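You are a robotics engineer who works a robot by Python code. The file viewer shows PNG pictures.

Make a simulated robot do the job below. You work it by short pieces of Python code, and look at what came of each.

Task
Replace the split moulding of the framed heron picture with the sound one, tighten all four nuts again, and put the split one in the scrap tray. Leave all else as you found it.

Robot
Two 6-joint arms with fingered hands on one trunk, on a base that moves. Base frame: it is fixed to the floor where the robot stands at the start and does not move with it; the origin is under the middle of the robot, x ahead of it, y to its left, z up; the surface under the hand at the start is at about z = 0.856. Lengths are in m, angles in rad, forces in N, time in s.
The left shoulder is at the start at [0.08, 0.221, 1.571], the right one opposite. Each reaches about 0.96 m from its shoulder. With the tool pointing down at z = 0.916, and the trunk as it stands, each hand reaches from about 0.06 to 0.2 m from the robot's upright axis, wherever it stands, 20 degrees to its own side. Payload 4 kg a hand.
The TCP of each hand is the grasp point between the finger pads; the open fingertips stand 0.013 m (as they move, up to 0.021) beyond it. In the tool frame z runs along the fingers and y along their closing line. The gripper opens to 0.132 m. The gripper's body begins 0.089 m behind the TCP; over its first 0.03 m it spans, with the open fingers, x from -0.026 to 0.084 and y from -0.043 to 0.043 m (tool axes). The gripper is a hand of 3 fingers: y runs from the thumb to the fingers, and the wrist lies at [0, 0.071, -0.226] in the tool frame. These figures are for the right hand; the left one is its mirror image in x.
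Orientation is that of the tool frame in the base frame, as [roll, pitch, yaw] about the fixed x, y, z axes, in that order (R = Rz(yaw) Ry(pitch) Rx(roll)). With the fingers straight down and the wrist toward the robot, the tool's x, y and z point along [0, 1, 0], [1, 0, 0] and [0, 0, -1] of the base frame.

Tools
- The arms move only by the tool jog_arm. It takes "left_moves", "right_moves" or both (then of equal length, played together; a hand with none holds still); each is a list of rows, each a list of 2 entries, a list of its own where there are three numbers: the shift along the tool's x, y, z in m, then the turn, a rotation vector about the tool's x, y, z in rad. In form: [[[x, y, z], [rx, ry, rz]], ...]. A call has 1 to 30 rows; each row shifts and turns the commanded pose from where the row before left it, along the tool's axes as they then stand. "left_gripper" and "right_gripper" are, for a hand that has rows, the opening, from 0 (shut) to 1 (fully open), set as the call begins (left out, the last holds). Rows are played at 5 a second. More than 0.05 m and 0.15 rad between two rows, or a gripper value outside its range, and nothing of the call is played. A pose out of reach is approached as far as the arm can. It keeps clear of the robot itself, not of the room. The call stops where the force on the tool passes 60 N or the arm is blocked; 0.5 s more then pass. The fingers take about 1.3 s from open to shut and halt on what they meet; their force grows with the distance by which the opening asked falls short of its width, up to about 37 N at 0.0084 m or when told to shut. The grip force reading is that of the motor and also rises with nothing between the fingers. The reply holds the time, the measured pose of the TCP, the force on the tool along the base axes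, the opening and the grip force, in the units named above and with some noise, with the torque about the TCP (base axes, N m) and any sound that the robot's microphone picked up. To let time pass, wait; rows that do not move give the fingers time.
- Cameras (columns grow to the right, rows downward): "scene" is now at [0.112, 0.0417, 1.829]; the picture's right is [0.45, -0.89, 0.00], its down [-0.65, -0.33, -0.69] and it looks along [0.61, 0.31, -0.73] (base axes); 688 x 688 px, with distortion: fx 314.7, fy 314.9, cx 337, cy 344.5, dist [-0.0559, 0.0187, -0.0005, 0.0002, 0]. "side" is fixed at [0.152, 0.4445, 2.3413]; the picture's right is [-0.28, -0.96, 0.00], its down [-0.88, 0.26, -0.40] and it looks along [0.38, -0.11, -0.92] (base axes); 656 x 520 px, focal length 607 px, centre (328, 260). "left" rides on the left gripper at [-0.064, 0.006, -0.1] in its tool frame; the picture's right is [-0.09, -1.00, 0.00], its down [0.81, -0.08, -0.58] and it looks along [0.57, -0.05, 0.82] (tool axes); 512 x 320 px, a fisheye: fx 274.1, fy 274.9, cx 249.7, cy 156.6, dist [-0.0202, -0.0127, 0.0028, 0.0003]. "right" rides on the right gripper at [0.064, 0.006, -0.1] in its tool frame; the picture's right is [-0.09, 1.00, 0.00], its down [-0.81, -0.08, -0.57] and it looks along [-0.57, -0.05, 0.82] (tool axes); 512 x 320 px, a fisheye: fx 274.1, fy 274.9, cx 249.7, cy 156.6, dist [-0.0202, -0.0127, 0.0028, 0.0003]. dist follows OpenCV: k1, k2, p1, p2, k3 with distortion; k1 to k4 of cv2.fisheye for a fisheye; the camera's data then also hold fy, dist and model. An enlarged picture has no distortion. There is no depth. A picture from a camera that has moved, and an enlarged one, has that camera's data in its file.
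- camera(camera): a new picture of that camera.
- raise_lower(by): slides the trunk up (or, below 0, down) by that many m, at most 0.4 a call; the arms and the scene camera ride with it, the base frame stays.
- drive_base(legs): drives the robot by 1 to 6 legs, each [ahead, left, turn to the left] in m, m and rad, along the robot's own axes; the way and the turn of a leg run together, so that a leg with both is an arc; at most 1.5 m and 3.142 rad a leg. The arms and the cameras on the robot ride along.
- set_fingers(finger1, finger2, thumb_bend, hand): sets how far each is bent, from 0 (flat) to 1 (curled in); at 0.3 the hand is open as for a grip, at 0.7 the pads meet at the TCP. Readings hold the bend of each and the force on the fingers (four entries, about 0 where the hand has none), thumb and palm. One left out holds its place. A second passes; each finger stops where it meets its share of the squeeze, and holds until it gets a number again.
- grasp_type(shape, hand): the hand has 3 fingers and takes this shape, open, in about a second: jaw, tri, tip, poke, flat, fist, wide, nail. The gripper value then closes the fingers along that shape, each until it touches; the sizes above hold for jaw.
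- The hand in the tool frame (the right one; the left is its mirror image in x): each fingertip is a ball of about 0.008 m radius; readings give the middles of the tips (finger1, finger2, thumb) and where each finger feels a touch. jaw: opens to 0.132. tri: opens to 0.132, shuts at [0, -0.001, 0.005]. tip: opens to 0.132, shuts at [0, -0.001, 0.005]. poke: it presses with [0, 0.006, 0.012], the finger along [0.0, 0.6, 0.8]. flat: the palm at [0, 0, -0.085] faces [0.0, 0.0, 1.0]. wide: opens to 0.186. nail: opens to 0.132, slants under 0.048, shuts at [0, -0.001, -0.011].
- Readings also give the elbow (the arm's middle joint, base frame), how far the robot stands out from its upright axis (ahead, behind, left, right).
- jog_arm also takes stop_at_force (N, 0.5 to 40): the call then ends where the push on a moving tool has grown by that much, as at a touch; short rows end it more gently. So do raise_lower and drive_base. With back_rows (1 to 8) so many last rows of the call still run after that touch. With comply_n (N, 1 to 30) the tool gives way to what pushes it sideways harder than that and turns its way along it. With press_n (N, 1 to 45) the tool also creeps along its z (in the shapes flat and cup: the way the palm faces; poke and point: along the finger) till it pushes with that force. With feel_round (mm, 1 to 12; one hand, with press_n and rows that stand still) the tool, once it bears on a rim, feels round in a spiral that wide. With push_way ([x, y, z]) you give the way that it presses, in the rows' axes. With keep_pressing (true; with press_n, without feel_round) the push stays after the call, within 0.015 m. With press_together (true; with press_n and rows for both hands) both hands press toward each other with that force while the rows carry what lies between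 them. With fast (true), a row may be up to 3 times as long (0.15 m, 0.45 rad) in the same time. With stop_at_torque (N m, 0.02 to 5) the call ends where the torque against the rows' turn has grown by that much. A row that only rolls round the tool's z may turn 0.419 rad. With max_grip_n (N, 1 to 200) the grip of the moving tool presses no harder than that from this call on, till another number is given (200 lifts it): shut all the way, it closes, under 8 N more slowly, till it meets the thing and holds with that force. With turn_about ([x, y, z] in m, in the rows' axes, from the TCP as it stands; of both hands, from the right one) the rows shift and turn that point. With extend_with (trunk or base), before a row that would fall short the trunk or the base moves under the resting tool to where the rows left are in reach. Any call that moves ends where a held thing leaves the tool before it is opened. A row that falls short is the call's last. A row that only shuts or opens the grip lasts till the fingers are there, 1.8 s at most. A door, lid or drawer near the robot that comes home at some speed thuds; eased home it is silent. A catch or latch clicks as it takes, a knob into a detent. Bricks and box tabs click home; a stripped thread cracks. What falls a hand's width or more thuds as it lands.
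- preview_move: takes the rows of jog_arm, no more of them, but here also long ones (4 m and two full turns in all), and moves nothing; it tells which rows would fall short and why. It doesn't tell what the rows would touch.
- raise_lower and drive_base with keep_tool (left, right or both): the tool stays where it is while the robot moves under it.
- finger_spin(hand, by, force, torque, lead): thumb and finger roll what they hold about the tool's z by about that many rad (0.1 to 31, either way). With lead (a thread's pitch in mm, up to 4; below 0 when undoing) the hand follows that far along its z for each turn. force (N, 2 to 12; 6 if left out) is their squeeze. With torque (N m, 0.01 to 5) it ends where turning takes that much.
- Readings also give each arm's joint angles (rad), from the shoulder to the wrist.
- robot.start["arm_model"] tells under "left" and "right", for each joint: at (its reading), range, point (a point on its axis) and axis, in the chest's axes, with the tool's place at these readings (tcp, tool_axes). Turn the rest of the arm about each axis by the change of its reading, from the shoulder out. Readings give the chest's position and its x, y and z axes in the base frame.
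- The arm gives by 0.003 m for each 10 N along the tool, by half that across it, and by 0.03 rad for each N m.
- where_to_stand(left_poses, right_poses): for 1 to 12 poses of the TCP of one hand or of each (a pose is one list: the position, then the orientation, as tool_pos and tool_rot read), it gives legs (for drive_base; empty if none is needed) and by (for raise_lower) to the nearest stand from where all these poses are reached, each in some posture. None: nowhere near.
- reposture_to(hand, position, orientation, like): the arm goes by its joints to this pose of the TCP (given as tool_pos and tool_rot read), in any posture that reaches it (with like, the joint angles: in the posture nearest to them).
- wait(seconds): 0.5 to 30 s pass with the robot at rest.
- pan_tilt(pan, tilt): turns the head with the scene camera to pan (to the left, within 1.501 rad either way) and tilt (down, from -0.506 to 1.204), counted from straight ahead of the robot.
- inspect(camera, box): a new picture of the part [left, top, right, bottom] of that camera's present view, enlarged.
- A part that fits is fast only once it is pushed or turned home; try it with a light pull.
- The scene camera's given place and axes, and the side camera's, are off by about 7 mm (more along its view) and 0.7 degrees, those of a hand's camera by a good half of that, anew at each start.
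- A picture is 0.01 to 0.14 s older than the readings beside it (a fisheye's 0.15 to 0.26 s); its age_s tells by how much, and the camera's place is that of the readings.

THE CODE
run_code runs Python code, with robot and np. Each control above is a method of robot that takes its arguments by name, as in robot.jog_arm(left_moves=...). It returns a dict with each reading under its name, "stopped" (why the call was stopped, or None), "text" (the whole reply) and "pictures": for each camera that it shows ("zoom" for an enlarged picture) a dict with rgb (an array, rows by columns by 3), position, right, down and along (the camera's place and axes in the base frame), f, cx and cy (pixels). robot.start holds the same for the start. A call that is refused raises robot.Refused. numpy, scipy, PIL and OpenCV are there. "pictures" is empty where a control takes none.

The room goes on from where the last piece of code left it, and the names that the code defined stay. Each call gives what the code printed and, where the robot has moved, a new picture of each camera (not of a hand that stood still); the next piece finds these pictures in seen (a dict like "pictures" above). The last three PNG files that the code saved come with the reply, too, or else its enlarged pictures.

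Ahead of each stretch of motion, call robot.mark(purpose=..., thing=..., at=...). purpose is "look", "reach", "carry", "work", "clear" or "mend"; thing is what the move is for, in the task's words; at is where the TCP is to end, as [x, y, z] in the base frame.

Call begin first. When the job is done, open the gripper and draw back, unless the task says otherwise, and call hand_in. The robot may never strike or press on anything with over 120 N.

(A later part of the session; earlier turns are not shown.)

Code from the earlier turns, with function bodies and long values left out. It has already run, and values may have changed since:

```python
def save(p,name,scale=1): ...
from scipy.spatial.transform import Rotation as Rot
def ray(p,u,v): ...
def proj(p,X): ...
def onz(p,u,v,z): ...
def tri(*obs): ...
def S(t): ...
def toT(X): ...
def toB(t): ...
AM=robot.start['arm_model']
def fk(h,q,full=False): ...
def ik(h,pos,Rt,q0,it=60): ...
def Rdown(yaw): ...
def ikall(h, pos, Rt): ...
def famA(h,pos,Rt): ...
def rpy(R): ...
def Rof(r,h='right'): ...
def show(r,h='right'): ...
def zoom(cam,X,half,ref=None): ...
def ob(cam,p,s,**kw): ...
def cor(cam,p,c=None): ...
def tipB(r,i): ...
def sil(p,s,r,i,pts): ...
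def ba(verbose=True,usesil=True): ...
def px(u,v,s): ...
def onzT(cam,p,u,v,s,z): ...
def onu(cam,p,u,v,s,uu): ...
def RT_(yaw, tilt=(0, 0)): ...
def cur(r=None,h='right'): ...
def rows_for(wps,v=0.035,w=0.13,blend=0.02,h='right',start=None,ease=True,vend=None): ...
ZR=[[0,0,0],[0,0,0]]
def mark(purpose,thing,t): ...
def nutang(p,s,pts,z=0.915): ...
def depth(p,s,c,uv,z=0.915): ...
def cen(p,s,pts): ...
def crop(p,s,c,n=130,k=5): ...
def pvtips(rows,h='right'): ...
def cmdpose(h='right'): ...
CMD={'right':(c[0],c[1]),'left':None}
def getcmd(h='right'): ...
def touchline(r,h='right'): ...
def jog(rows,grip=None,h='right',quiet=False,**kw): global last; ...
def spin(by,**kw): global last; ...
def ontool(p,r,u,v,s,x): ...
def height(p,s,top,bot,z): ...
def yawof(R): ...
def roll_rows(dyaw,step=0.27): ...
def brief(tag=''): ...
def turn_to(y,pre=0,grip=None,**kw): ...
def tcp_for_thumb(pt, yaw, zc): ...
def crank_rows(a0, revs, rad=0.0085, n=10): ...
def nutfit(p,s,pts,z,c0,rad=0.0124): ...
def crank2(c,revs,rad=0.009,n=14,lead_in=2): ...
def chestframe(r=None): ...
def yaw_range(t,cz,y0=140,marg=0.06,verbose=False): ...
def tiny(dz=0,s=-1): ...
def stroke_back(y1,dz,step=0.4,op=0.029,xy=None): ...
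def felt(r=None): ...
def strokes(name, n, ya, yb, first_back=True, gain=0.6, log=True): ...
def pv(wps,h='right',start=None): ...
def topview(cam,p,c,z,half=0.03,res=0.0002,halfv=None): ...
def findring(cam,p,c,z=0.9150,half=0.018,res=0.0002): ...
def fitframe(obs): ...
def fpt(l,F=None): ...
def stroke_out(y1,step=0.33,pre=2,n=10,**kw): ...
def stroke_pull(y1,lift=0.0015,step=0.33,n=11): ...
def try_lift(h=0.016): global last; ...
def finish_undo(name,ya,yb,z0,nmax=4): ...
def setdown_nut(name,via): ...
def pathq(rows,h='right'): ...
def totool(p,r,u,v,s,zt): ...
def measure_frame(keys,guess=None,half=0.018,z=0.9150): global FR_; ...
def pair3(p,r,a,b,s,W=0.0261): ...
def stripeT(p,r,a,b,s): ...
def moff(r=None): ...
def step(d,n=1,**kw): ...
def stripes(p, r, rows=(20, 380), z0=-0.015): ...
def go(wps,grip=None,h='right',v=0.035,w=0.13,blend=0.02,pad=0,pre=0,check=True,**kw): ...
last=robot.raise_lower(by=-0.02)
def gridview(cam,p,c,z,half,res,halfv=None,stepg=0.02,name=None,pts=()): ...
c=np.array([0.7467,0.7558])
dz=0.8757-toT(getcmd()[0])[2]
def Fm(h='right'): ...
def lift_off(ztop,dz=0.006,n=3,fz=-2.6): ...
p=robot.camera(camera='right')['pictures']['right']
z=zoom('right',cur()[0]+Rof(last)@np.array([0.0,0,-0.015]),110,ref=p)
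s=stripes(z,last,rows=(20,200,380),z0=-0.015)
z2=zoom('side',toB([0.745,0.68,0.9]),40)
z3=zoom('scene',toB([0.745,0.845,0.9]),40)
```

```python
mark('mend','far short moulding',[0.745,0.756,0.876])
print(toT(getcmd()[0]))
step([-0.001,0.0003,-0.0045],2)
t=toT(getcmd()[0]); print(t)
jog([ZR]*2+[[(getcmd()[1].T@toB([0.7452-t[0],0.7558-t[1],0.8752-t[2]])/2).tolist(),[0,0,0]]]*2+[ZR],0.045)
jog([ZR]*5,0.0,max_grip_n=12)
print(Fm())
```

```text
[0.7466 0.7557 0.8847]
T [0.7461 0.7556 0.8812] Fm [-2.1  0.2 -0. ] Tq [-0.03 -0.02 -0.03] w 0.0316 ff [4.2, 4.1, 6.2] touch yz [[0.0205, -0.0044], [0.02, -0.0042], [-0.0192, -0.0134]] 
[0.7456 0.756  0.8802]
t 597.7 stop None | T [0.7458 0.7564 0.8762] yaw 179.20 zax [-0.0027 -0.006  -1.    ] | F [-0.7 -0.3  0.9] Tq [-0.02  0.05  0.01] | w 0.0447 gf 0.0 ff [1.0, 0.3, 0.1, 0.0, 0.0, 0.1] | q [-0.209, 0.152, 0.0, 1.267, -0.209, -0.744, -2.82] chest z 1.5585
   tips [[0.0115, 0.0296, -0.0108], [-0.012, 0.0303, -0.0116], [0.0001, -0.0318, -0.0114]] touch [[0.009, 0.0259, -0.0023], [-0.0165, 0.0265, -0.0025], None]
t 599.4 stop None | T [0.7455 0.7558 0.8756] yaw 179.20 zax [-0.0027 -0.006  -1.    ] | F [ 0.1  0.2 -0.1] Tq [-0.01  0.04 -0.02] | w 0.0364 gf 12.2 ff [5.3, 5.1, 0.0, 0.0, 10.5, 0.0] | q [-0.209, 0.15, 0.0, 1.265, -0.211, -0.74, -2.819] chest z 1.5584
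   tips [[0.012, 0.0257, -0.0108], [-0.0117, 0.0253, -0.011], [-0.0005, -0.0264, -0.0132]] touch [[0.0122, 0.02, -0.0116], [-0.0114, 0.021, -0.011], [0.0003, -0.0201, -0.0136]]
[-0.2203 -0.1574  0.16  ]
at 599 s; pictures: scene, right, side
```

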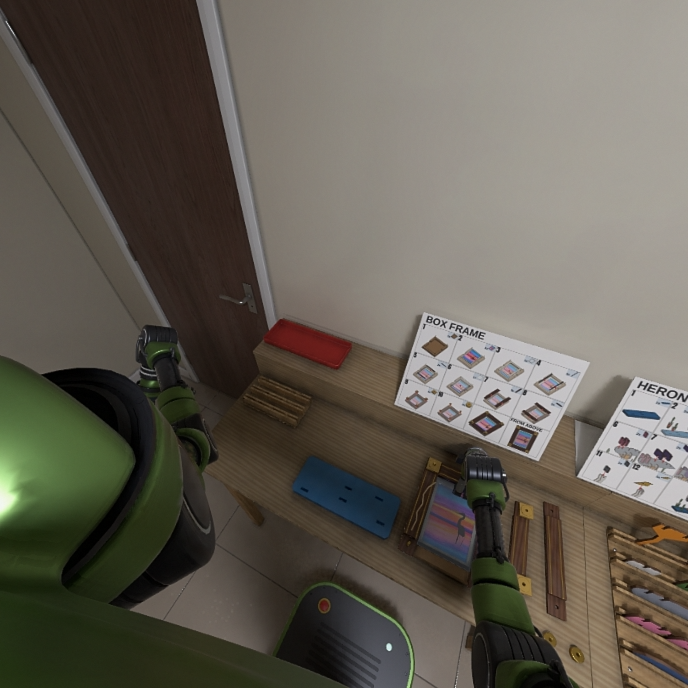

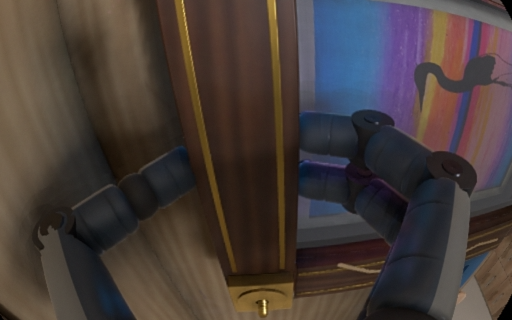

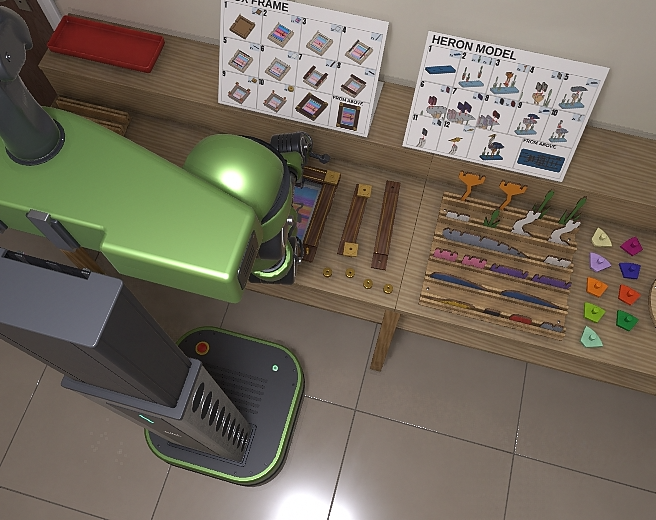

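```python
def slipping(h='right'):
    t=last.get(h+'_touch') or []
    return any(x is None or x[2]>-0.0075 for x in t[:3])
def lift_off(ztop,dz=0.003,n=2,fz=-2.6):
    while toT(getcmd()[0])[2]<ztop:
        F=Fm(); d=np.clip(F[:2]/4000*(np.abs(F[:2])>0.5),-0.001,0.001)
        step([d[0],d[1],dz],n)
        if Fm()[2]<fz or slipping(): print('check'); return False
    return True
mark('carry','far short moulding',[0.72,1.0,0.847])
ok=lift_off(0.886)
if ok: ok=lift_off(0.903,0.006,3)
z=zoom('right',cur()[0]+Rof(last)@np.array([0.0,0,-0.015]),110)
print(stripes(z,last,rows=(20,200,380),z0=-0.018))
```

```text
T [0.7454 0.756  0.879 ] Fm [ 0.4  0.5 -0. ] Tq [0.01 0.01 0.  ] w 0.0364 ff [5.3, 5.2, 10.4] touch yz [[0.0204, -0.0114], [0.0198, -0.0108], [-0.0199, -0.0121]] 
T [0.7433 0.7555 0.8815] Fm [ 0.5  0.2 -1.1] Tq [-0.01 -0.03 -0.02] w 0.0363 ff [5.1, 5.0, 10.5] touch yz [[0.0206, -0.0113], [0.0198, -0.0108], [-0.0202, -0.0128]] 
T [0.7445 0.7551 0.8831] Fm [-0.3  0.3 -1.2] Tq [-0.01 -0.02 -0.01] w 0.0363 ff [5.3, 5.1, 10.4] touch yz [[0.0199, -0.0109], [0.0198, -0.0112], [-0.0199, -0.0127]] 
T [0.7455 0.7563 0.8857] Fm [-0.1 -0.  -0.9] Tq [-0.01  0.02  0.02] w 0.0363 ff [5.2, 5.2, 10.4] touch yz [[0.0202, -0.0113], [0.0199, -0.0109], [-0.0208, -0.0136]] 
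T [0.7446 0.7562 0.8918] Fm [ 0.2  0.6 -0.7] Tq [ 0.04 -0.    0.01] w 0.0363 ff [5.2, 5.3, 10.4] touch yz [[0.0203, -0.0106], [0.0205, -0.0114], [-0.0205, -0.0129]] 
T [0.746  0.7553 0.8982] Fm [-1.8  1.4 -1.8] Tq [ 0.01 -0.05 -0.01] w 0.0341 ff [5.9, 4.3, 8.7] touch yz [[0.0195, -0.0105], [0.0197, -0.0077], [-0.0204, -0.0115]] 
T [0.7442 0.7556 0.9049] Fm [ 0.  -0.3 -1. ] Tq [ 0.01 -0.01 -0.04] w 0.0329 ff [5.3, 4.5, 9.7] touch yz [[0.0192, -0.0125], [0.019, -0.0076], [-0.0214, -0.0117]] 
[[ 0.0434 -0.001  -0.0197]
 [ 0.0148 -0.0011 -0.0195]
 [-0.0282 -0.001  -0.0197]]
at 606 s; pictures: scene, right, side, 731_zoom.png
```

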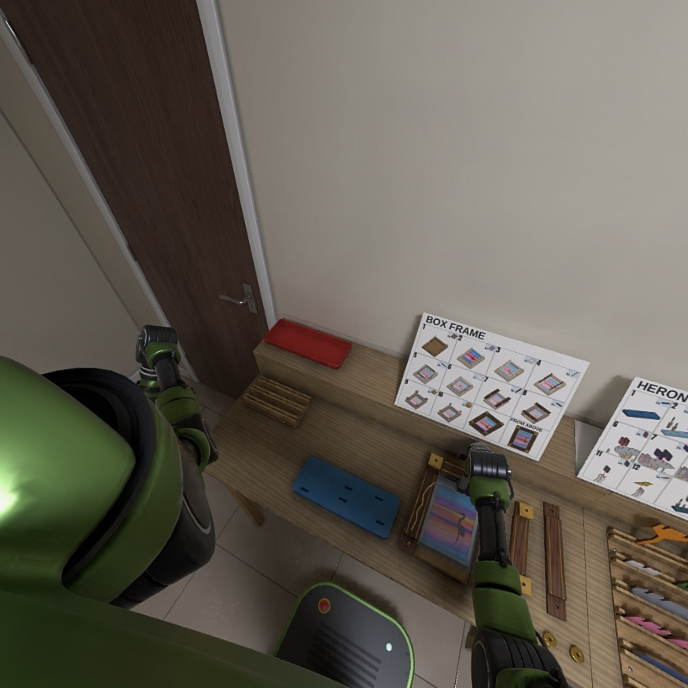

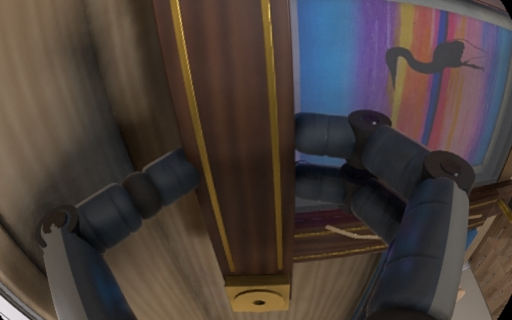

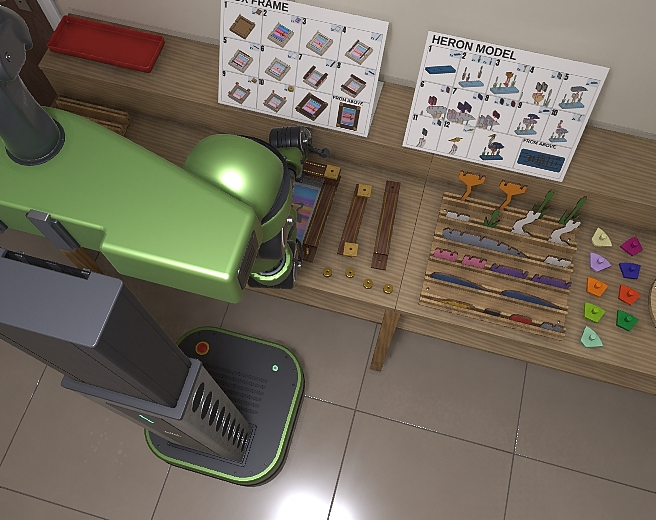

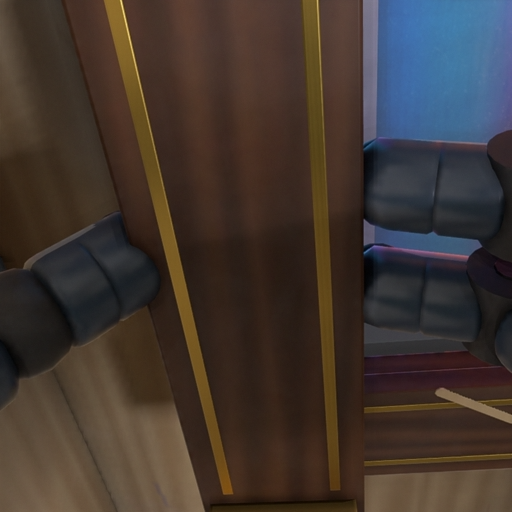

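```python
FS=np.array([0.72,1.0])
wps=[([0.743,0.757,0.932],179.2,0.015),([0.722,0.99,0.932],180,0.03),([*FS,0.86],180,0.02),([*FS,0.845],180,0.02)]
rows=rows_for(wps,start=getcmd(),blend=0.015); Q=pathq(rows); print(len(rows)); print(Q.round(3))
print(robot.preview_move(right_moves=rows)['text'][:600])
```

```text
15
[[-0.21   0.135  1.388 -0.187 -0.846 -2.85   0.     0.152]
 [-0.215  0.127  1.439 -0.184 -0.889 -2.854  0.     0.148]
 [-0.271  0.135  1.445 -0.224 -0.914 -2.789  0.     0.213]
 [-0.336  0.151  1.424 -0.272 -0.925 -2.71   0.     0.292]
 [-0.399  0.173  1.396 -0.317 -0.937 -2.634  0.     0.368]
 [-0.46   0.201  1.36  -0.36  -0.949 -2.562  0.     0.44 ]
 [-0.518  0.233  1.317 -0.399 -0.96  -2.493  0.     0.509]
 [-0.574  0.27   1.265 -0.435 -0.968 -2.426  0.     0.576]
 [-0.626  0.313  1.204 -0.47  -0.974 -2.361  0.     0.641]
 [-0.675  0.362  1.125 -0.504 -0.969 -2.295  0.     0.707]
 [-0.688  0.39   1.03  -0.535 -0.918 -2.239  0.     0.763]
 [-0.693  0.416  0.932 -0.568 -0.859 -2.185  0.     0.817]
 [-0.698  0.452  0.816 -0.612 -0.794 -2.119  0.     0.781]
 [-0.701  0.5    0.672 -0.674 -0.72  -2.033  0.     0.637]
 [-0.701  0.533  0.582 -0.717 -0.676 -1.976  0.     0.547]]
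every row is in reach
right fingertips at the last pose, as now bent (base frame): [[1.107, 0.483, 0.857], [1.12, 0.503, 0.857], [1.156, 0.468, 0.857]]
at 606 s; pictures: scene, side
```

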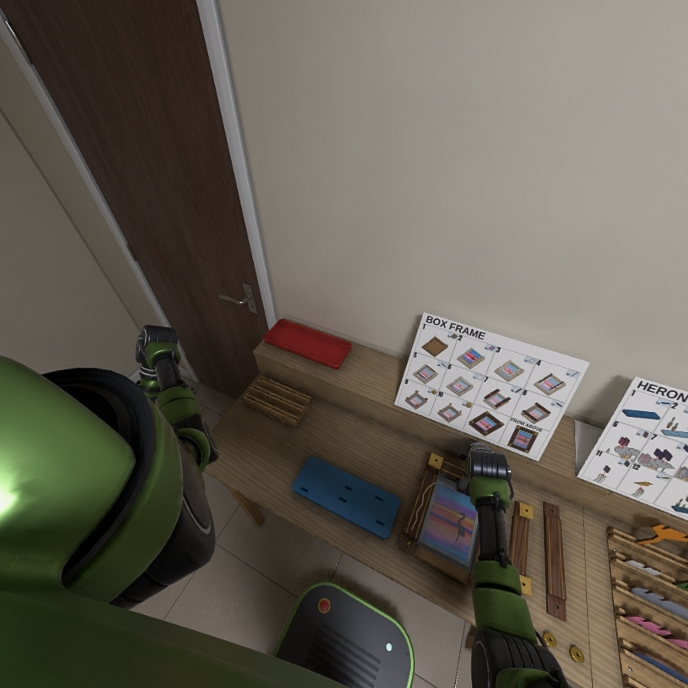

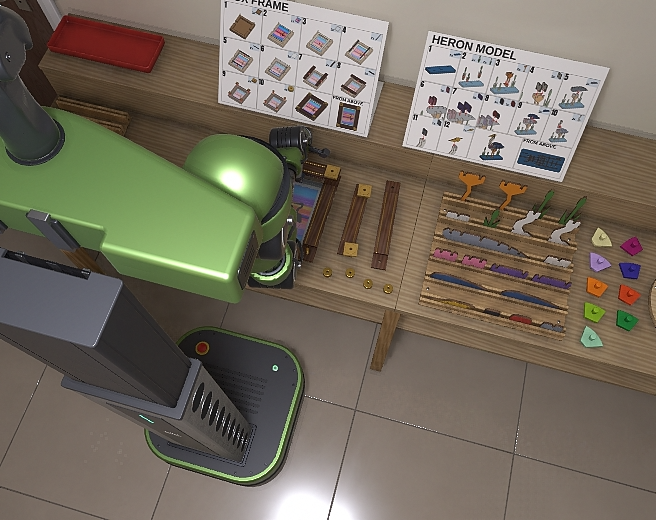

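```python
go([([0.743,0.757,0.932],179.2,0.012),([*FS,0.932],180,0.025),([*FS,0.857],180,0.018)],blend=0.018)
go([([*FS,0.843],180)],v=0.002,stop_at_force=3,check=False)
z=zoom('right',cur()[0]+Rof(last)@np.array([-0.03,0,-0.015]),150)
```

```text
t 610.2 stop None | T [0.7218 1.0017 0.8558] yaw -179.82 zax [ 0.0006  0.001  -1.    ] | F [-0.7  0.8 -1. ] Tq [-0.    0.04 -0.02] | w 0.0327 gf 12.1 ff [5.6, 4.3, 0.0, 0.0, 9.8, 0.1] | q [-0.702, 0.471, 0.0, 0.733, -0.654, -0.74, -2.059] chest z 1.5576
   tips [[0.012, 0.0242, -0.0118], [-0.0121, 0.0242, -0.0116], [-0.0001, -0.025, -0.0114]] touch [[0.012, 0.0186, -0.0106], [-0.0105, 0.0185, -0.0085], [0.0007, -0.0207, -0.0116]]
t 612.2 stop stopped in row 8 (right hand): the force on the tool changed by as much as was asked; the commanded pose now lies on the row's line, as far along as the tool got | T [0.7218 1.     0.8499] yaw -179.82 zax [ 0.0016  0.001  -1.    ] | F [ 0.2 -0.1 -1.2] Tq [0.01 0.03 0.01] | w 0.033 gf 11.4 ff [5.5, 4.3, 0.1, 0.0, 10.0, 0.0] | q [-0.702, 0.492, 0.0, 0.675, -0.682, -0.71, -2.023] chest z 1.5576
   tips [[0.0115, 0.025, -0.0107], [-0.0123, 0.0238, -0.0105], [0.0002, -0.0256, -0.0132]] touch [[0.0119, 0.0194, -0.0105], [-0.0111, 0.019, -0.0095], [-0.0004, -0.0205, -0.0129]]
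   >> ["stopped in row 8 (right hand): the force on the tool changed by as much as was asked; the commanded pose now lies on the row's line, as far along as the tool got"]
at 612 s; pictures: scene, right, side, 738_zoom.png
```

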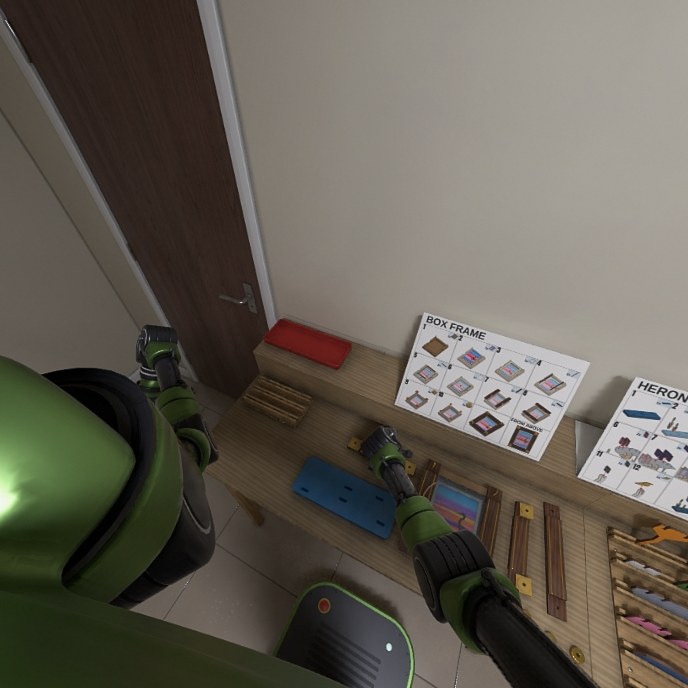

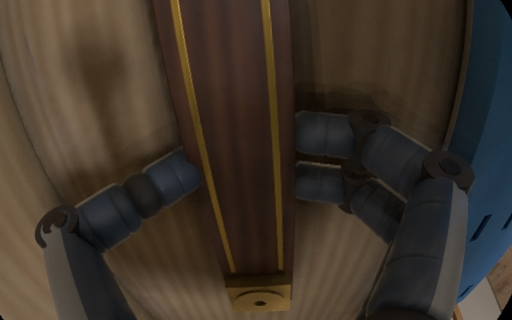

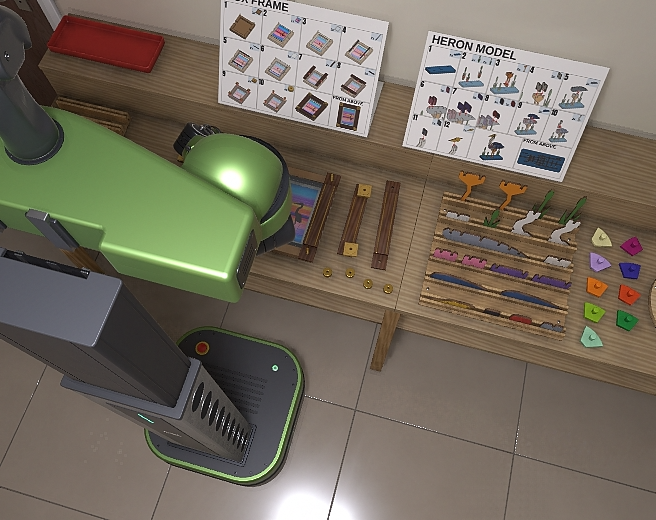

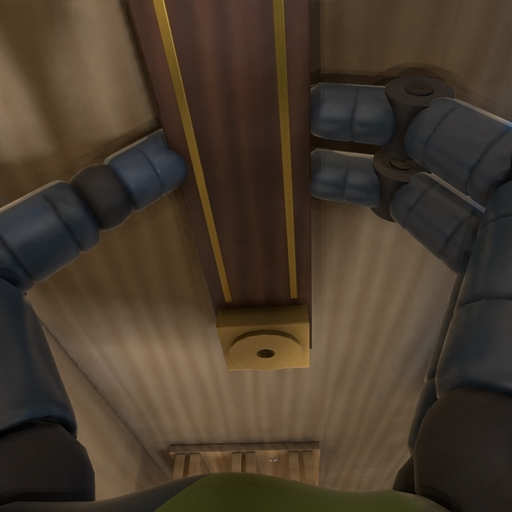

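```python
step([0,0,-0.0028],2); print(toT(getcmd()[0]))
mark('clear','far short moulding',[*FS,0.93])
jog([ZR]*4,0.046)
z=zoom('right',cur()[0]+Rof(last)@np.array([-0.03,0,-0.015]),150)
```

```text
T [0.7213 0.9991 0.848 ] Fm [-1.4 -0.9  4.2] Tq [-0.04 -0.11 -0.03] w 0.033 ff [6.2, 6.2, 17.4] touch yz [[0.0188, -0.0108], [0.0186, -0.0077], [-0.0217, -0.0105]] 
[0.7198 1.     0.846 ]
t 615.8 stop None | T [0.7214 0.9999 0.848 ] yaw -179.82 zax [ 0.0046  0.     -1.    ] | F [ 0.3 -0.7  2.5] Tq [ 0.01 -0.12  0.  ] | w 0.047 gf 0.0 ff [0.1, 0.0, 0.0, 0.0, 3.2, 0.0] | q [-0.702, 0.497, 0.0, 0.663, -0.689, -0.703, -2.016] chest z 1.5572
   tips [[0.0122, 0.0305, -0.0105], [-0.0123, 0.0305, -0.0108], [-0.0001, -0.033, -0.0111]] touch [None, None, [0.0002, -0.0341, -0.0017]]
at 616 s; pictures: scene, right, side, 747_zoom.png
```

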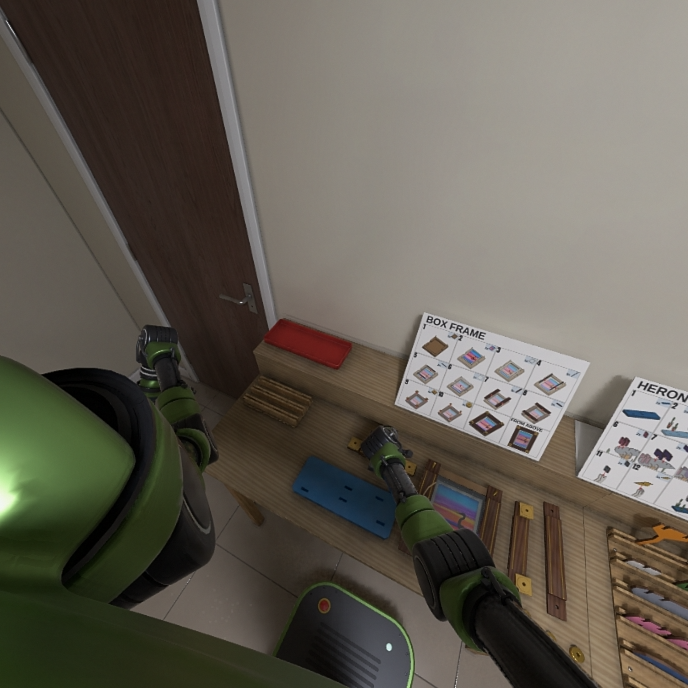

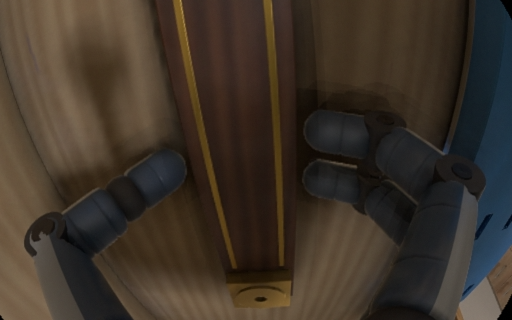

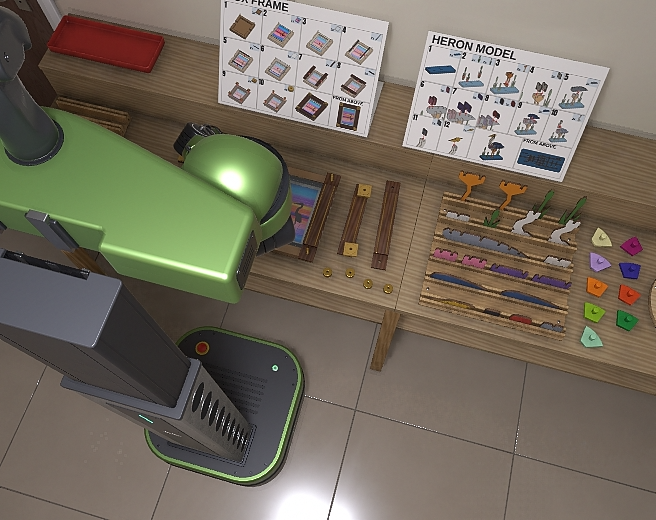

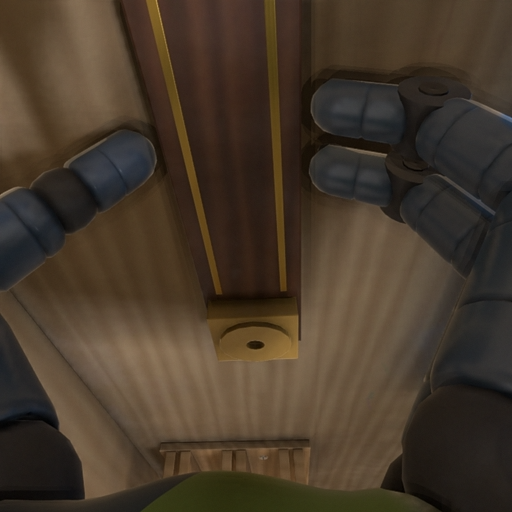

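```python
print(np.array(AM['left']['range']).round(2).tolist()); print(np.array(AM['right']['range']).round(2).tolist())
print(last['left_joint angles'], toT(last['left_tool_pos']), yawof(Rof(last,'left')), toT(Rof(last,'left')[:,2]), toT(last['left_elbow']) if 'left_elbow' in last else None)
print([k for k in last.keys()])
def allik(h,t,R,cz,n=60):
    cp,cR=chestframe(); cp=cp.copy(); cp[2]=cz; rg=np.array(AM[h]['range']); rng=np.random.default_rng(0); S=[]
    for i in range(n):
        q0=rg[:,0]+rng.random(7)*(rg[:,1]-rg[:,0]); q0[2]=0
        q,e,m=ik(h,cR.T@(toB(t)-cp),cR.T@R,q0,80)
        if e<1e-3 and not any(np.abs(q-s[0]).max()<0.05 for s in S): S.append((q,m))
    return S
for nm,t,ys,czs in [('frame',[0.6306,0.848,0.876],(90,-90),(1.557,1.50,1.45)),('tray',[0.945,1.39,0.99],(0,180),(1.557,1.5,1.45,1.40))]:
    for y in ys:
        for cz in czs:
            print(nm,y,cz,[(q.round(2).tolist(),round(m,2)) for q,m in allik('left',t,RT_(y),cz,30)])
```

```text
[[-1.87, 1.87], [-1.15, 2.16], [0.0, 0.0], [0.03, 2.57], [-2.86, 2.86], [-2.01, 2.01], [-3.0, 3.0]]
[[-1.87, 1.87], [-1.15, 2.16], [0.0, 0.0], [0.03, 2.57], [-2.86, 2.86], [-2.01, 2.01], [-3.0, 3.0]]
[0.99, 0.579, 0.0, 1.072, -0.632, -1.997, -1.155] [0.5121 1.5984 1.026 ] 359.7412494586886 [-0.0026 -0.003  -1.    ] [0.3886 1.3102 1.2612]
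['stopped', 'text', 'clock', 'left_tool_pos', 'left_tool_rot', 'left_ft_force', 'left_mean force', 'left_ft_torque', 'left_width', 'left_grasp_force', 'left_shape', 'left_bend', 'left_finger forces', 'left_fingertips', 'left_joint angles', 'left_elbow', 'right_tool_pos', 'right_tool_rot', 'right_ft_force', 'right_mean force', 'right_ft_torque', 'right_width', 'right_grasp_force', 'right_shape', 'right_bend', 'right_finger forces', 'right_fingertips', 'right_touch', 'right_joint angles', 'right_elbow', "right joints allow a turn about the tool's z of", 'trunk travel left (down, up)', 'robot x, y, heading', 'stands out', 'chest position', 'chest axes', 'head pan, tilt', 'pictures']
frame 90 1.557 [([-0.47, 0.14, 0.0, 1.28, -2.47, 1.15, -1.29], np.float64(0.4)), ([-0.47, 0.14, 0.0, 1.28, 0.68, -1.15, 1.85], np.float64(0.86))]
frame 90 1.5 [([-0.47, 0.11, 0.0, 1.49, -2.5, 1.29, -1.18], np.float64(0.36)), ([-0.47, 0.11, 0.0, 1.49, 0.64, -1.29, 1.96], np.float64(0.72))]
frame 90 1.45 [([-0.47, 0.1, 0.0, 1.63, -2.52, 1.41, -1.09], np.float64(0.34)), ([-0.47, 0.1, 0.0, 1.63, 0.62, -1.41, 2.05], np.float64(0.6))]
frame -90 1.557 [([-0.72, 0.4, 0.0, 0.91, -0.51, -1.79, -0.83], np.float64(0.22)), ([-0.72, 0.4, 0.0, 0.91, 2.63, 1.79, 2.31], np.float64(0.22))]
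frame -90 1.5 [([-0.72, 0.34, 0.0, 1.17, -0.54, -1.96, -0.94], np.float64(0.04)), ([-0.72, 0.34, 0.0, 1.17, 2.6, 1.96, 2.21], np.float64(0.04))]
frame -90 1.45 []
tray 0 1.557 []
tray 0 1.5 []
tray 0 1.45 []
tray 0 1.4 []
tray 180 1.557 []
tray 180 1.5 []
tray 180 1.45 [([0.43, 1.03, 0.0, 0.43, -2.78, 0.84, -0.58], np.float64(0.08)), ([0.43, 1.03, 0.0, 0.43, 0.36, -0.84, 2.56], np.float64(0.39))]
tray 180 1.4 [([0.43, 0.98, 0.0, 0.67, -2.83, 1.03, -0.5], np.float64(0.03)), ([0.43, 0.98, 0.0, 0.67, 0.31, -1.03, 2.64], np.float64(0.36))]
at 616 s; pictures: none, as the robot has not moved
```

```python
def stretch(wps,h,N,**kw):
    # rows along the path, exactly N of them
    lo,hi=0.2,1.6
    base_v=kw.pop('v',0.04); base_w=kw.pop('w',0.14); best=None
    for k in np.linspace(1.0,0.2,161):
        W=[(a[0],a[1],(a[2] if len(a)>2 else base_v)*k) for a in wps]
        r=rows_for(W,base_v*k,base_w*k,h=h,start=getcmd(h),**kw)
        if len(r)>=N: return r
    return r+[ZR]*(N-len(r))
def jog2(L,R,gl=None,gr=None,**kw):
    global last
    n=max(len(L),len(R)); L=L+[ZR]*(n-len(L)); R=R+[ZR]*(n-len(R)); assert n<=30
    a=dict(left_moves=L,right_moves=R)
    if gl is not None: a['left_gripper']=gl/0.132
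    if gr is not None: a['right_gripper']=gr/0.132
    last=robot.jog_arm(**a,**kw)
    extra=[l for l in last['text'].split('\n') if not l.startswith(('left_','right_','clock','trunk tr','robot x','stands','chest','head','right joints allow','left joints allow'))]
    for h,rows in (('left',L),('right',R)):
        if CMD[h] is not None and not last['stopped'] and not extra:
            p,Q=CMD[h]
            for s,w in rows: p=p+Q@np.array(s); Q=Q@Rot.from_rotvec(w).as_matrix()
            CMD[h]=(p,Q)
        else: CMD[h]=None
        show(last,h)
    if extra: print('>>',extra)
SP=fpt([0,0.09]); SP[0]+=0.001; print(SP)
SM=np.array([0.665,0.492])
print(toT(getcmd('left')[0]),yawof(getcmd('left')[1]))
wR=[([0.72,1.0,0.95],180,0.03),([0.67,0.53,0.955],98),([*SM,0.90],94,0.025)]
wL=[([0.56,1.25,1.03],-35),([0.625,0.89,0.975],-86),([*SP,0.93],-91.2,0.025)]
L=rows_for(wL,0.042,0.14,0.05,'left',start=getcmd('left')); R=rows_for(wR,0.042,0.14,0.04,'right',start=getcmd())
print(len(L),len(R)); print(pathq(L,'left').round(2)); print(pathq(R).round(2))
n=max(len(L),len(R))
print(robot.preview_move(left_moves=L+[ZR]*(n-len(L)),right_moves=R+[ZR]*(n-len(R)))['text'][:900])
```

```text
[0.6316 0.8482]
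[0.5104 1.5974 1.0274] 359.66138488002235
21 18
[[ 0.96  0.53  1.15 -0.64 -2.01 -1.18  0.    0.  ]
 [ 0.9   0.43  1.32 -0.67 -2.01 -1.24  0.02  0.  ]
 [ 0.84  0.34  1.45 -0.68 -2.01 -1.28  0.03  0.  ]
 [ 0.76  0.26  1.57 -0.7  -2.01 -1.3   0.04  0.  ]
 [ 0.68  0.19  1.67 -0.71 -2.01 -1.31  0.05  0.  ]
 [ 0.59  0.13  1.75 -0.71 -2.01 -1.31  0.06  0.  ]
 [ 0.49  0.08  1.82 -0.71 -2.01 -1.3   0.08  0.  ]
 [ 0.38  0.03  1.87 -0.71 -2.01 -1.27  0.09  0.  ]
 [ 0.26  0.01  1.9  -0.7  -2.01 -1.23  0.1   0.  ]
 [ 0.14 -0.01  1.91 -0.68 -2.01 -1.2   0.1   0.  ]
 [ 0.02 -0.02  1.9  -0.67 -2.01 -1.16  0.1   0.  ]
 [-0.1  -0.02  1.88 -0.65 -2.01 -1.12  0.1   0.  ]
 [-0.22  0.    1.84 -0.63 -2.01 -1.09  0.1   0.  ]
 [-0.32  0.03  1.78 -0.62 -2.01 -1.06  0.09  0.  ]
 [-0.42  0.07  1.72 -0.61 -2.01 -1.05  0.09  0.  ]
 [-0.51  0.12  1.63 -0.6  -2.01 -1.03  0.07  0.  ]
 [-0.59  0.18  1.54 -0.59 -2.01 -1.03  0.06  0.  ]
 [-0.66  0.24  1.42 -0.58 -2.01 -1.02  0.03  0.  ]
 [-0.69  0.28  1.32 -0.57 -2.01 -1.    0.01  0.  ]
 [-0.71  0.32  1.21 -0.56 -1.98 -0.96  0.    0.03]
 [-0.72  0.34  1.16 -0.55 -1.94 -0.95  0.    0.06]]
[[-0.7   0.49  0.72 -0.65 -0.75 -2.06  0.    0.69]
 [-0.7   0.43  0.91 -0.58 -0.85 -2.17  0.    0.84]
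 [-0.7   0.4   1.05 -0.53 -0.95 -2.24  0.    0.76]
 [-0.68  0.35  1.2  -0.51 -1.04 -2.28  0.    0.72]
 [-0.64  0.28  1.31 -0.54 -1.12 -2.22  0.    0.78]
 [-0.58  0.22  1.39 -0.56 -1.18 -2.16  0.    0.83]
 [-0.52  0.17  1.46 -0.58 -1.23 -2.12  0.    0.77]
 [-0.46  0.13  1.52 -0.6  -1.28 -2.07  0.    0.73]
 [-0.38  0.09  1.56 -0.61 -1.31 -2.03  0.    0.69]
 [-0.3   0.06  1.6  -0.63 -1.34 -2.    0.    0.66]
 [-0.21  0.05  1.62 -0.64 -1.37 -1.97  0.    0.64]
 [-0.12  0.04  1.63 -0.64 -1.39 -1.94  0.    0.61]
 [-0.02  0.04  1.63 -0.65 -1.41 -1.92  0.    0.59]
 [ 0.07  0.06  1.61 -0.66 -1.43 -1.9   0.    0.58]
 [ 0.16  0.08  1.56 -0.67 -1.43 -1.85  0.    0.58]
 [ 0.2   0.09  1.5  -0.67 -1.38 -1.83  0.    0.62]
 [ 0.24  0.11  1.42 -0.68 -1.33 -1.8   0.    0.68]
 [ 0.25  0.12  1.38 -0.68 -1.3  -1.78  0.    0.7 ]]
left hand would fall short: row 2, 3, 4, 5, 6, 7, 8, 9 (row 2: joint 5 at its end (1 is at the shoulder); short by 0.043 m and 0.07 rad; no clear posture reaches the last pose from here; it does with the base -0.141 m ahead and -0.141 to the left and the trunk moved by -0.15; with extend_with the robot looks for a place from which the rows are in reach)
left fingertips at the last pose, as now bent (base frame): [[0.93, 0.341, 0.925], [0.95, 0.328, 0.925], [1.02, 0.46, 0.926]]
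right fingertips at the last pose, as now bent (base frame): [[0.828, 0.108, 0.91], [0.849, 0.097, 0.91], [0.809, 0.045, 0.911]]
at 616 s; pictures: scene, side
```

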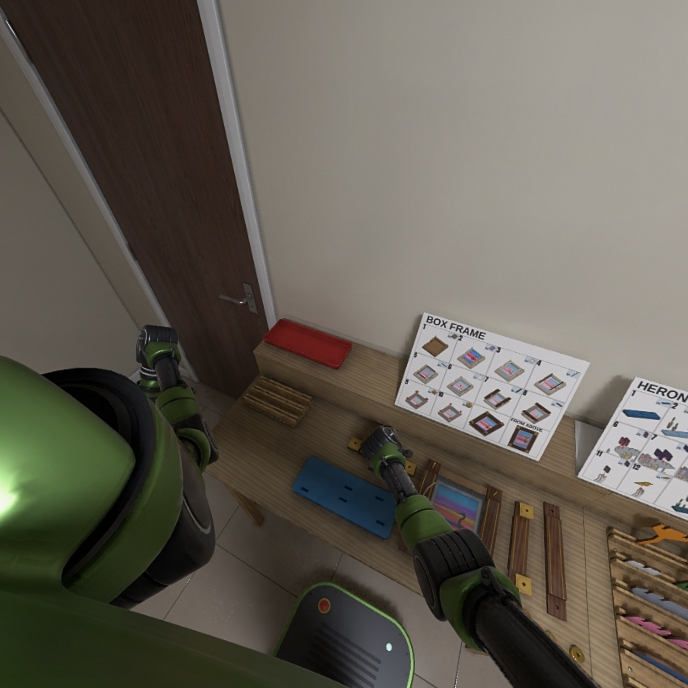

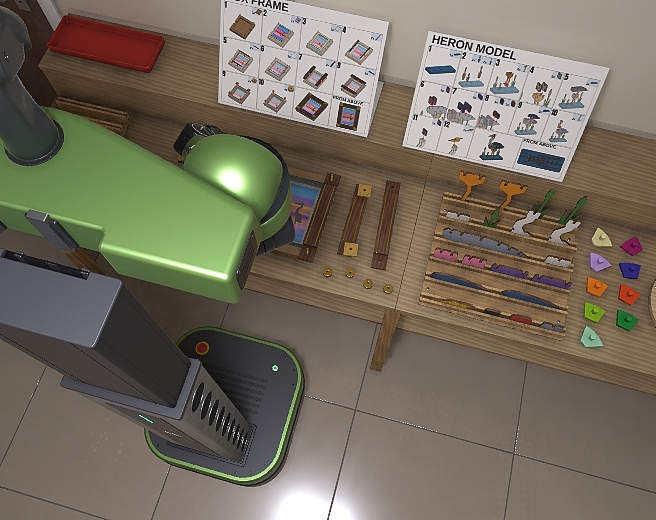

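```python
def pv2(L,R):
    n=max(len(L),len(R))
    print(n,robot.preview_move(left_moves=L+[ZR]*(n-len(L)),right_moves=R+[ZR]*(n-len(R)))['text'].split('left fingertips at')[0][:700])
wL=[([0.56,1.52,1.0],-45),([0.63,1.25,0.965],-100),([0.64,0.90,0.945],-95),([*SP,0.925],-91.2,0.025)]
L=rows_for(wL,0.042,0.14,0.05,'left',start=getcmd('left'))
print(pathq(L,'left').round(2)); pv2(L,R)
# long rows, other direction
def longrows(wps,h):
    p,Q=getcmd(h); out=[]
    for t,y in wps:
        p2=toB(t); Q2=RT_(y); out.append([(Q.T@(p2-p)).tolist(),Rot.from_matrix(Q.T@Q2).as_rotvec().tolist()]); p,Q=p2,Q2
    return out
L2=longrows([([0.56,1.5,1.0],-60),([0.6,1.3,0.99],-150),([0.62,1.0,0.97],-240),([*SP,0.93],-271.2),([*SP,0.876],-271.2)],'left')
R2=longrows([([0.72,1.0,0.95],180),([0.67,0.53,0.955],98),([*SM,0.90],94)],'right')
print(pathq(L2,'left').round(2)); pv2(L2,R2)
L3=longrows([([0.56,1.5,1.0],-50),([0.63,1.25,0.965],-100),([0.64,0.9,0.945],-95),([*SP,0.925],-91.2),([*SP,0.876],-91.2)],'left'); pv2(L3,R2)
```

```text
[[ 0.97  0.56  1.09 -0.65 -1.97 -1.2   0.    0.04]
 [ 0.94  0.51  1.16 -0.67 -1.92 -1.3   0.    0.09]
 [ 0.9   0.47  1.22 -0.69 -1.86 -1.4   0.    0.14]
 [ 0.87  0.42  1.28 -0.7  -1.8  -1.49  0.    0.2 ]
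 [ 0.83  0.37  1.33 -0.71 -1.74 -1.58  0.    0.26]
 [ 0.8   0.33  1.39 -0.7  -1.68 -1.67  0.    0.32]
 [ 0.73  0.26  1.47 -0.7  -1.65 -1.73  0.    0.36]
 [ 0.65  0.18  1.56 -0.69 -1.62 -1.78  0.    0.39]
 [ 0.57  0.12  1.63 -0.68 -1.58 -1.83  0.    0.42]
 [ 0.48  0.06  1.68 -0.68 -1.55 -1.86  0.    0.46]
 [ 0.39  0.02  1.72 -0.67 -1.51 -1.89  0.    0.49]
 [ 0.29 -0.02  1.74 -0.66 -1.48 -1.92  0.    0.53]
 [ 0.19 -0.05  1.76 -0.65 -1.46 -1.93  0.    0.55]
 [ 0.07 -0.05  1.75 -0.68 -1.53 -1.83  0.    0.48]
 [-0.05 -0.05  1.74 -0.69 -1.6  -1.73  0.    0.41]
 [-0.16 -0.03  1.71 -0.7  -1.67 -1.63  0.    0.33]
 [-0.27  0.    1.67 -0.7  -1.74 -1.53  0.    0.27]
 [-0.37  0.04  1.62 -0.69 -1.8  -1.44  0.    0.2 ]
 [-0.46  0.09  1.55 -0.68 -1.86 -1.34  0.    0.15]
 [-0.54  0.15  1.47 -0.66 -1.9  -1.25  0.    0.11]
 [-0.62  0.22  1.37 -0.63 -1.92 -1.16  0.    0.08]
 [-0.67  0.28  1.28 -0.6  -1.93 -1.07  0.    0.07]
 [-0.71  0.32  1.19 -0.57 -1.93 -0.98  0.    0.07]
 [-0.72  0.35  1.14 -0.55 -1.93 -0.94  0.    0.08]]
24 every row is in reach

[[ 0.77  0.24  1.5  -0.67 -1.55 -1.87  0.    0.46]
 [ 0.5  -0.16  1.94 -0.02 -1.08 -3.    0.03  0.  ]
 [-0.16 -0.02  1.81  0.54 -1.34 -3.    0.32  0.  ]
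 [-0.48  0.3   1.31  0.64 -1.31 -3.    0.41  0.  ]
 [-0.47  0.38  1.05  0.68 -1.16 -3.    0.45  0.  ]]
5 left hand would fall short: row 2, 3, 4, 5 (row 2: joint 6 at its end (1 is at the shoulder); short by 0.011 m and 0.105 rad; the last pose is in reach with the trunk moved by -0.15 m; with extend_with the robot looks for a place from which the rows are in reach)

5 every row is in reach
at 616 s; pictures: scene, side
```

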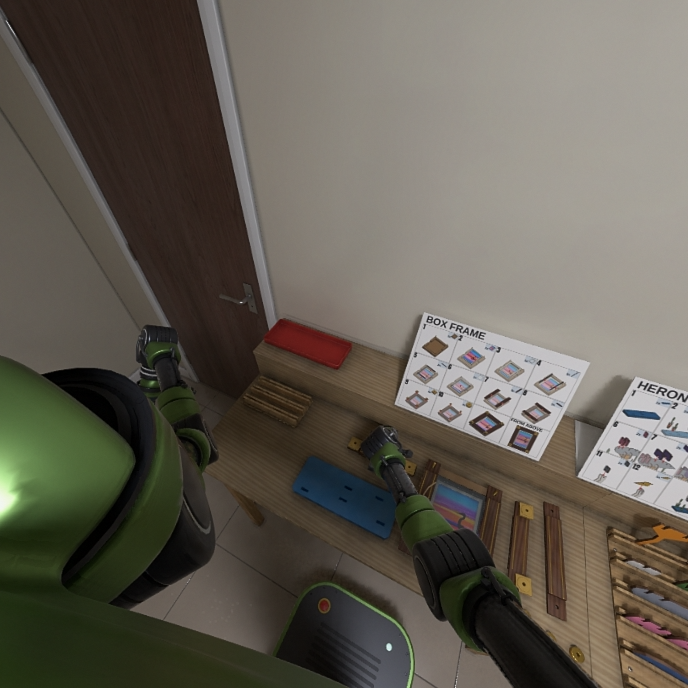

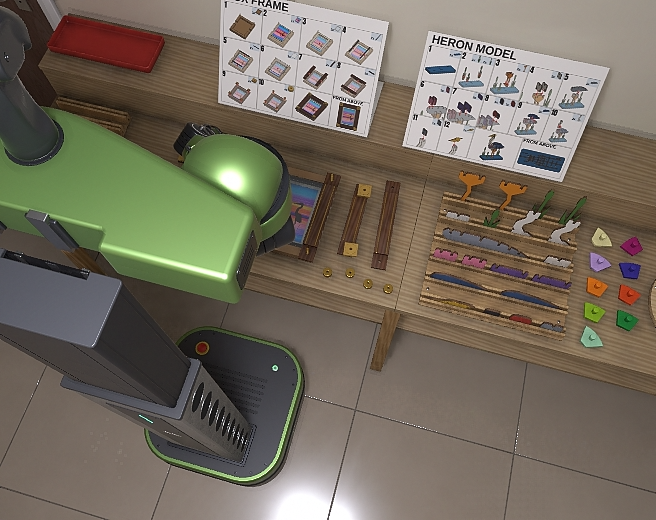

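```python
cp,cR=chestframe()
q0=np.array(last['left_joint angles'])
qg,e,m=ik('left',cR.T@(toB([*SP,0.965])-cp),cR.T@RT_(88.8),[-0.47,0.14,0,1.28,0.68,-1.15,1.85]); print(qg,e,m)
def jointpath(h,q0,qg,tail=(),v=0.042,w=0.14):
    P=[];Rs=[]
    for s in np.linspace(0,1,101):
        p,Q=fk(h,q0+(qg-q0)*s); P.append(cp+cR@p); Rs.append(cR@Q)
    P=np.array(P); p0,R0=getcmd(h); dp=p0-P[0]; dR=Rot.from_matrix(R0@Rs[0].T).as_rotvec()
    wps=[]
    for i in range(10,101,10):
        k=1-i/100; wps.append((toT(P[i]+k*dp),Rot.from_rotvec(k*dR).as_matrix()@Rs[i]))
    return wps
wl=jointpath('left',q0,qg)
for t,Q in wl: print(t.round(3),round(yawof(Q)),toT(Q[:,2]).round(2))
wL=wl[:-1]+[([*SP,0.955],88.8),([*SP,0.925],88.8,0.02)]
L=rows_for(wL,0.042,0.14,0.03,'left',start=getcmd('left')); print(pathq(L,'left').round(2)); pv2(L,R)
```

```text
[-0.4674  0.1089  0.      1.5767  0.63   -1.3789  1.9981] 1.2412101049275768e-06 0.628232659226535
[0.6   1.567 1.013] 3 [ 0.14  0.16 -0.98]
[0.68  1.518 1.004] 7 [ 0.27  0.27 -0.92]
[0.744 1.455 1.   ] 14 [ 0.38  0.34 -0.86]
[0.79  1.38  0.997] 24 [ 0.46  0.39 -0.8 ]
[0.815 1.296 0.993] 38 [ 0.49  0.4  -0.78]
[0.819 1.207 0.986] 53 [ 0.48  0.38 -0.79]
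[0.802 1.115 0.977] 66 [ 0.43  0.34 -0.84]
[0.765 1.021 0.968] 75 [ 0.33  0.25 -0.91]
[0.707 0.931 0.963] 82 [ 0.19  0.13 -0.97]
[0.632 0.848 0.965] 89 [ 0.  0. -1.]
[[ 0.96  0.58  1.07 -0.6  -1.98 -1.08  0.    0.02]
 [ 0.9   0.55  1.1  -0.55 -1.96 -0.95  0.    0.05]
 [ 0.83  0.53  1.12 -0.5  -1.93 -0.82  0.    0.08]
 [ 0.77  0.51  1.14 -0.44 -1.91 -0.68  0.    0.1 ]
 [ 0.71  0.49  1.16 -0.39 -1.88 -0.55  0.    0.13]
 [ 0.65  0.47  1.19 -0.33 -1.85 -0.41  0.    0.15]
 [ 0.58  0.45  1.21 -0.27 -1.82 -0.27  0.    0.18]
 [ 0.51  0.43  1.23 -0.21 -1.8  -0.12  0.    0.21]
 [ 0.45  0.41  1.26 -0.16 -1.77  0.02  0.    0.24]
 [ 0.38  0.38  1.28 -0.1  -1.74  0.17  0.    0.27]
 [ 0.31  0.36  1.31 -0.04 -1.71  0.32  0.    0.29]
 [ 0.24  0.34  1.33  0.02 -1.68  0.46  0.    0.32]
 [ 0.18  0.32  1.35  0.08 -1.66  0.6   0.    0.35]
 [ 0.11  0.29  1.38  0.13 -1.63  0.75  0.    0.38]
 [ 0.05  0.28  1.4   0.19 -1.61  0.88  0.    0.4 ]
 [-0.01  0.25  1.42  0.24 -1.57  1.02  0.    0.43]
 [-0.07  0.24  1.44  0.29 -1.55  1.15  0.    0.45]
 [-0.13  0.22  1.46  0.34 -1.53  1.28  0.    0.48]
 [-0.19  0.2   1.48  0.39 -1.5   1.4   0.    0.51]
 [-0.25  0.18  1.5   0.44 -1.48  1.52  0.    0.52]
 [-0.3   0.16  1.52  0.49 -1.45  1.64  0.    0.55]
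 [-0.35  0.14  1.53  0.53 -1.43  1.75  0.    0.58]
 [-0.41  0.13  1.54  0.58 -1.4   1.86  0.    0.6 ]
 [-0.46  0.11  1.54  0.63 -1.36  1.96  0.    0.65]
 [-0.47  0.11  1.48  0.64 -1.31  1.94  0.    0.7 ]
 [-0.47  0.11  1.45  0.65 -1.28  1.93  0.    0.72]]
26 every row is in reach
at 616 s; pictures: scene, side
```

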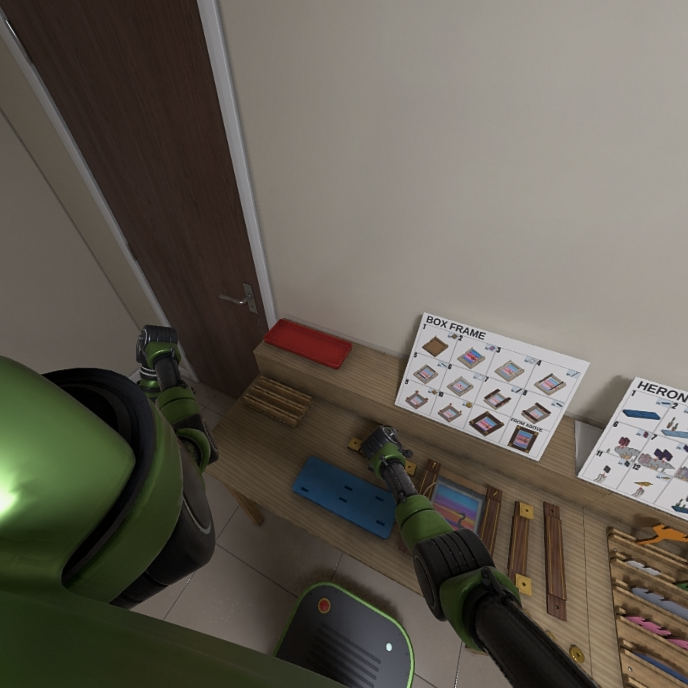

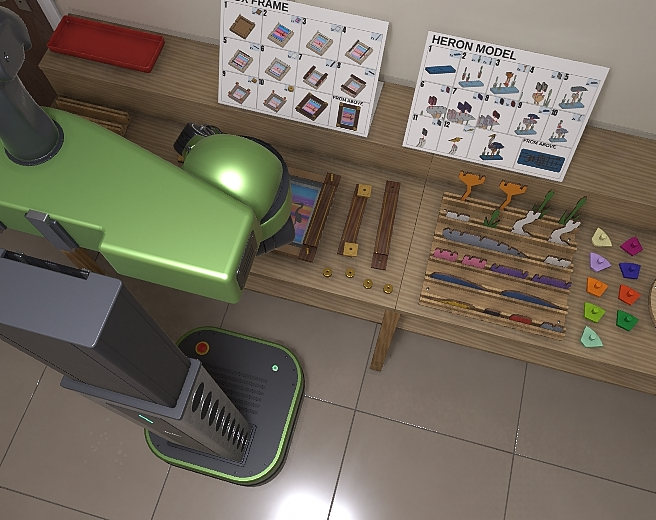

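```python
def tiltR(yaw,ang,az):
    # fingers lean by ang toward table azimuth az
    a=np.radians(az); ax=np.array([np.sin(a),-np.cos(a)])
    return RT_(yaw,tuple(ax*ang))
print(toT(tiltR(0,20,0)[:,2]))
wL=[([0.57,1.53,1.005],tiltR(15,14,55)),([0.63,1.40,0.99],tiltR(40,24,42)),([0.665,1.20,0.98],tiltR(70,22,25)),([0.655,1.0,0.97],tiltR(85,9,10)),([*SP,0.958],88.8),([*SP,0.925],88.8,0.02)]
L=rows_for(wL,0.042,0.14,0.05,'left',start=getcmd('left')); print(pathq(L,'left').round(2)); pv2(L,R)
```

```text
[ 0.342   0.     -0.9397]
[[ 0.96  0.55  1.11 -0.59 -2.01 -1.07  0.    0.  ]
 [ 0.91  0.47  1.22 -0.52 -2.01 -0.88  0.01  0.  ]
 [ 0.86  0.4   1.32 -0.45 -2.01 -0.69  0.02  0.  ]
 [ 0.81  0.34  1.4  -0.33 -2.01 -0.5   0.03  0.  ]
 [ 0.75  0.27  1.48 -0.2  -2.01 -0.29  0.04  0.  ]
 [ 0.7   0.21  1.56 -0.07 -2.01 -0.08  0.03  0.  ]
 [ 0.63  0.15  1.62  0.04 -2.01  0.12  0.02  0.  ]
 [ 0.57  0.11  1.66  0.16 -2.01  0.31  0.02  0.  ]
 [ 0.51  0.07  1.71  0.28 -2.01  0.49  0.    0.  ]
 [ 0.44  0.03  1.74  0.38 -1.96  0.67  0.    0.05]
 [ 0.37 -0.01  1.77  0.46 -1.87  0.83  0.    0.14]
 [ 0.28 -0.04  1.79  0.52 -1.8   0.99  0.    0.21]
 [ 0.19 -0.04  1.8   0.56 -1.76  1.14  0.    0.25]
 [ 0.09 -0.05  1.79  0.59 -1.7   1.29  0.    0.3 ]
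 [-0.   -0.04  1.78  0.62 -1.64  1.43  0.    0.37]
 [-0.09 -0.03  1.76  0.64 -1.57  1.56  0.    0.43]
 [-0.19 -0.01  1.73  0.65 -1.51  1.68  0.    0.49]
 [-0.29  0.02  1.68  0.64 -1.47  1.79  0.    0.54]
 [-0.38  0.06  1.63  0.64 -1.42  1.89  0.    0.59]
 [-0.46  0.11  1.55  0.64 -1.36  1.97  0.    0.65]
 [-0.47  0.11  1.49  0.64 -1.31  1.94  0.    0.7 ]
 [-0.47  0.11  1.45  0.65 -1.28  1.93  0.    0.72]]
22 left hand would fall short: row 2, 3, 4, 5, 6, 7, 8, 9, 10, 11, 12, 13, 14, 15, 16 (row 2: joint 5 at its end (1 is at the shoulder); short by 0.034 m and 0.14 rad; the last pose is in reach with the trunk moved by -0.1 m; with extend_with the robot looks for a place from which the rows are in reach)
at 616 s; pictures: scene, side
```

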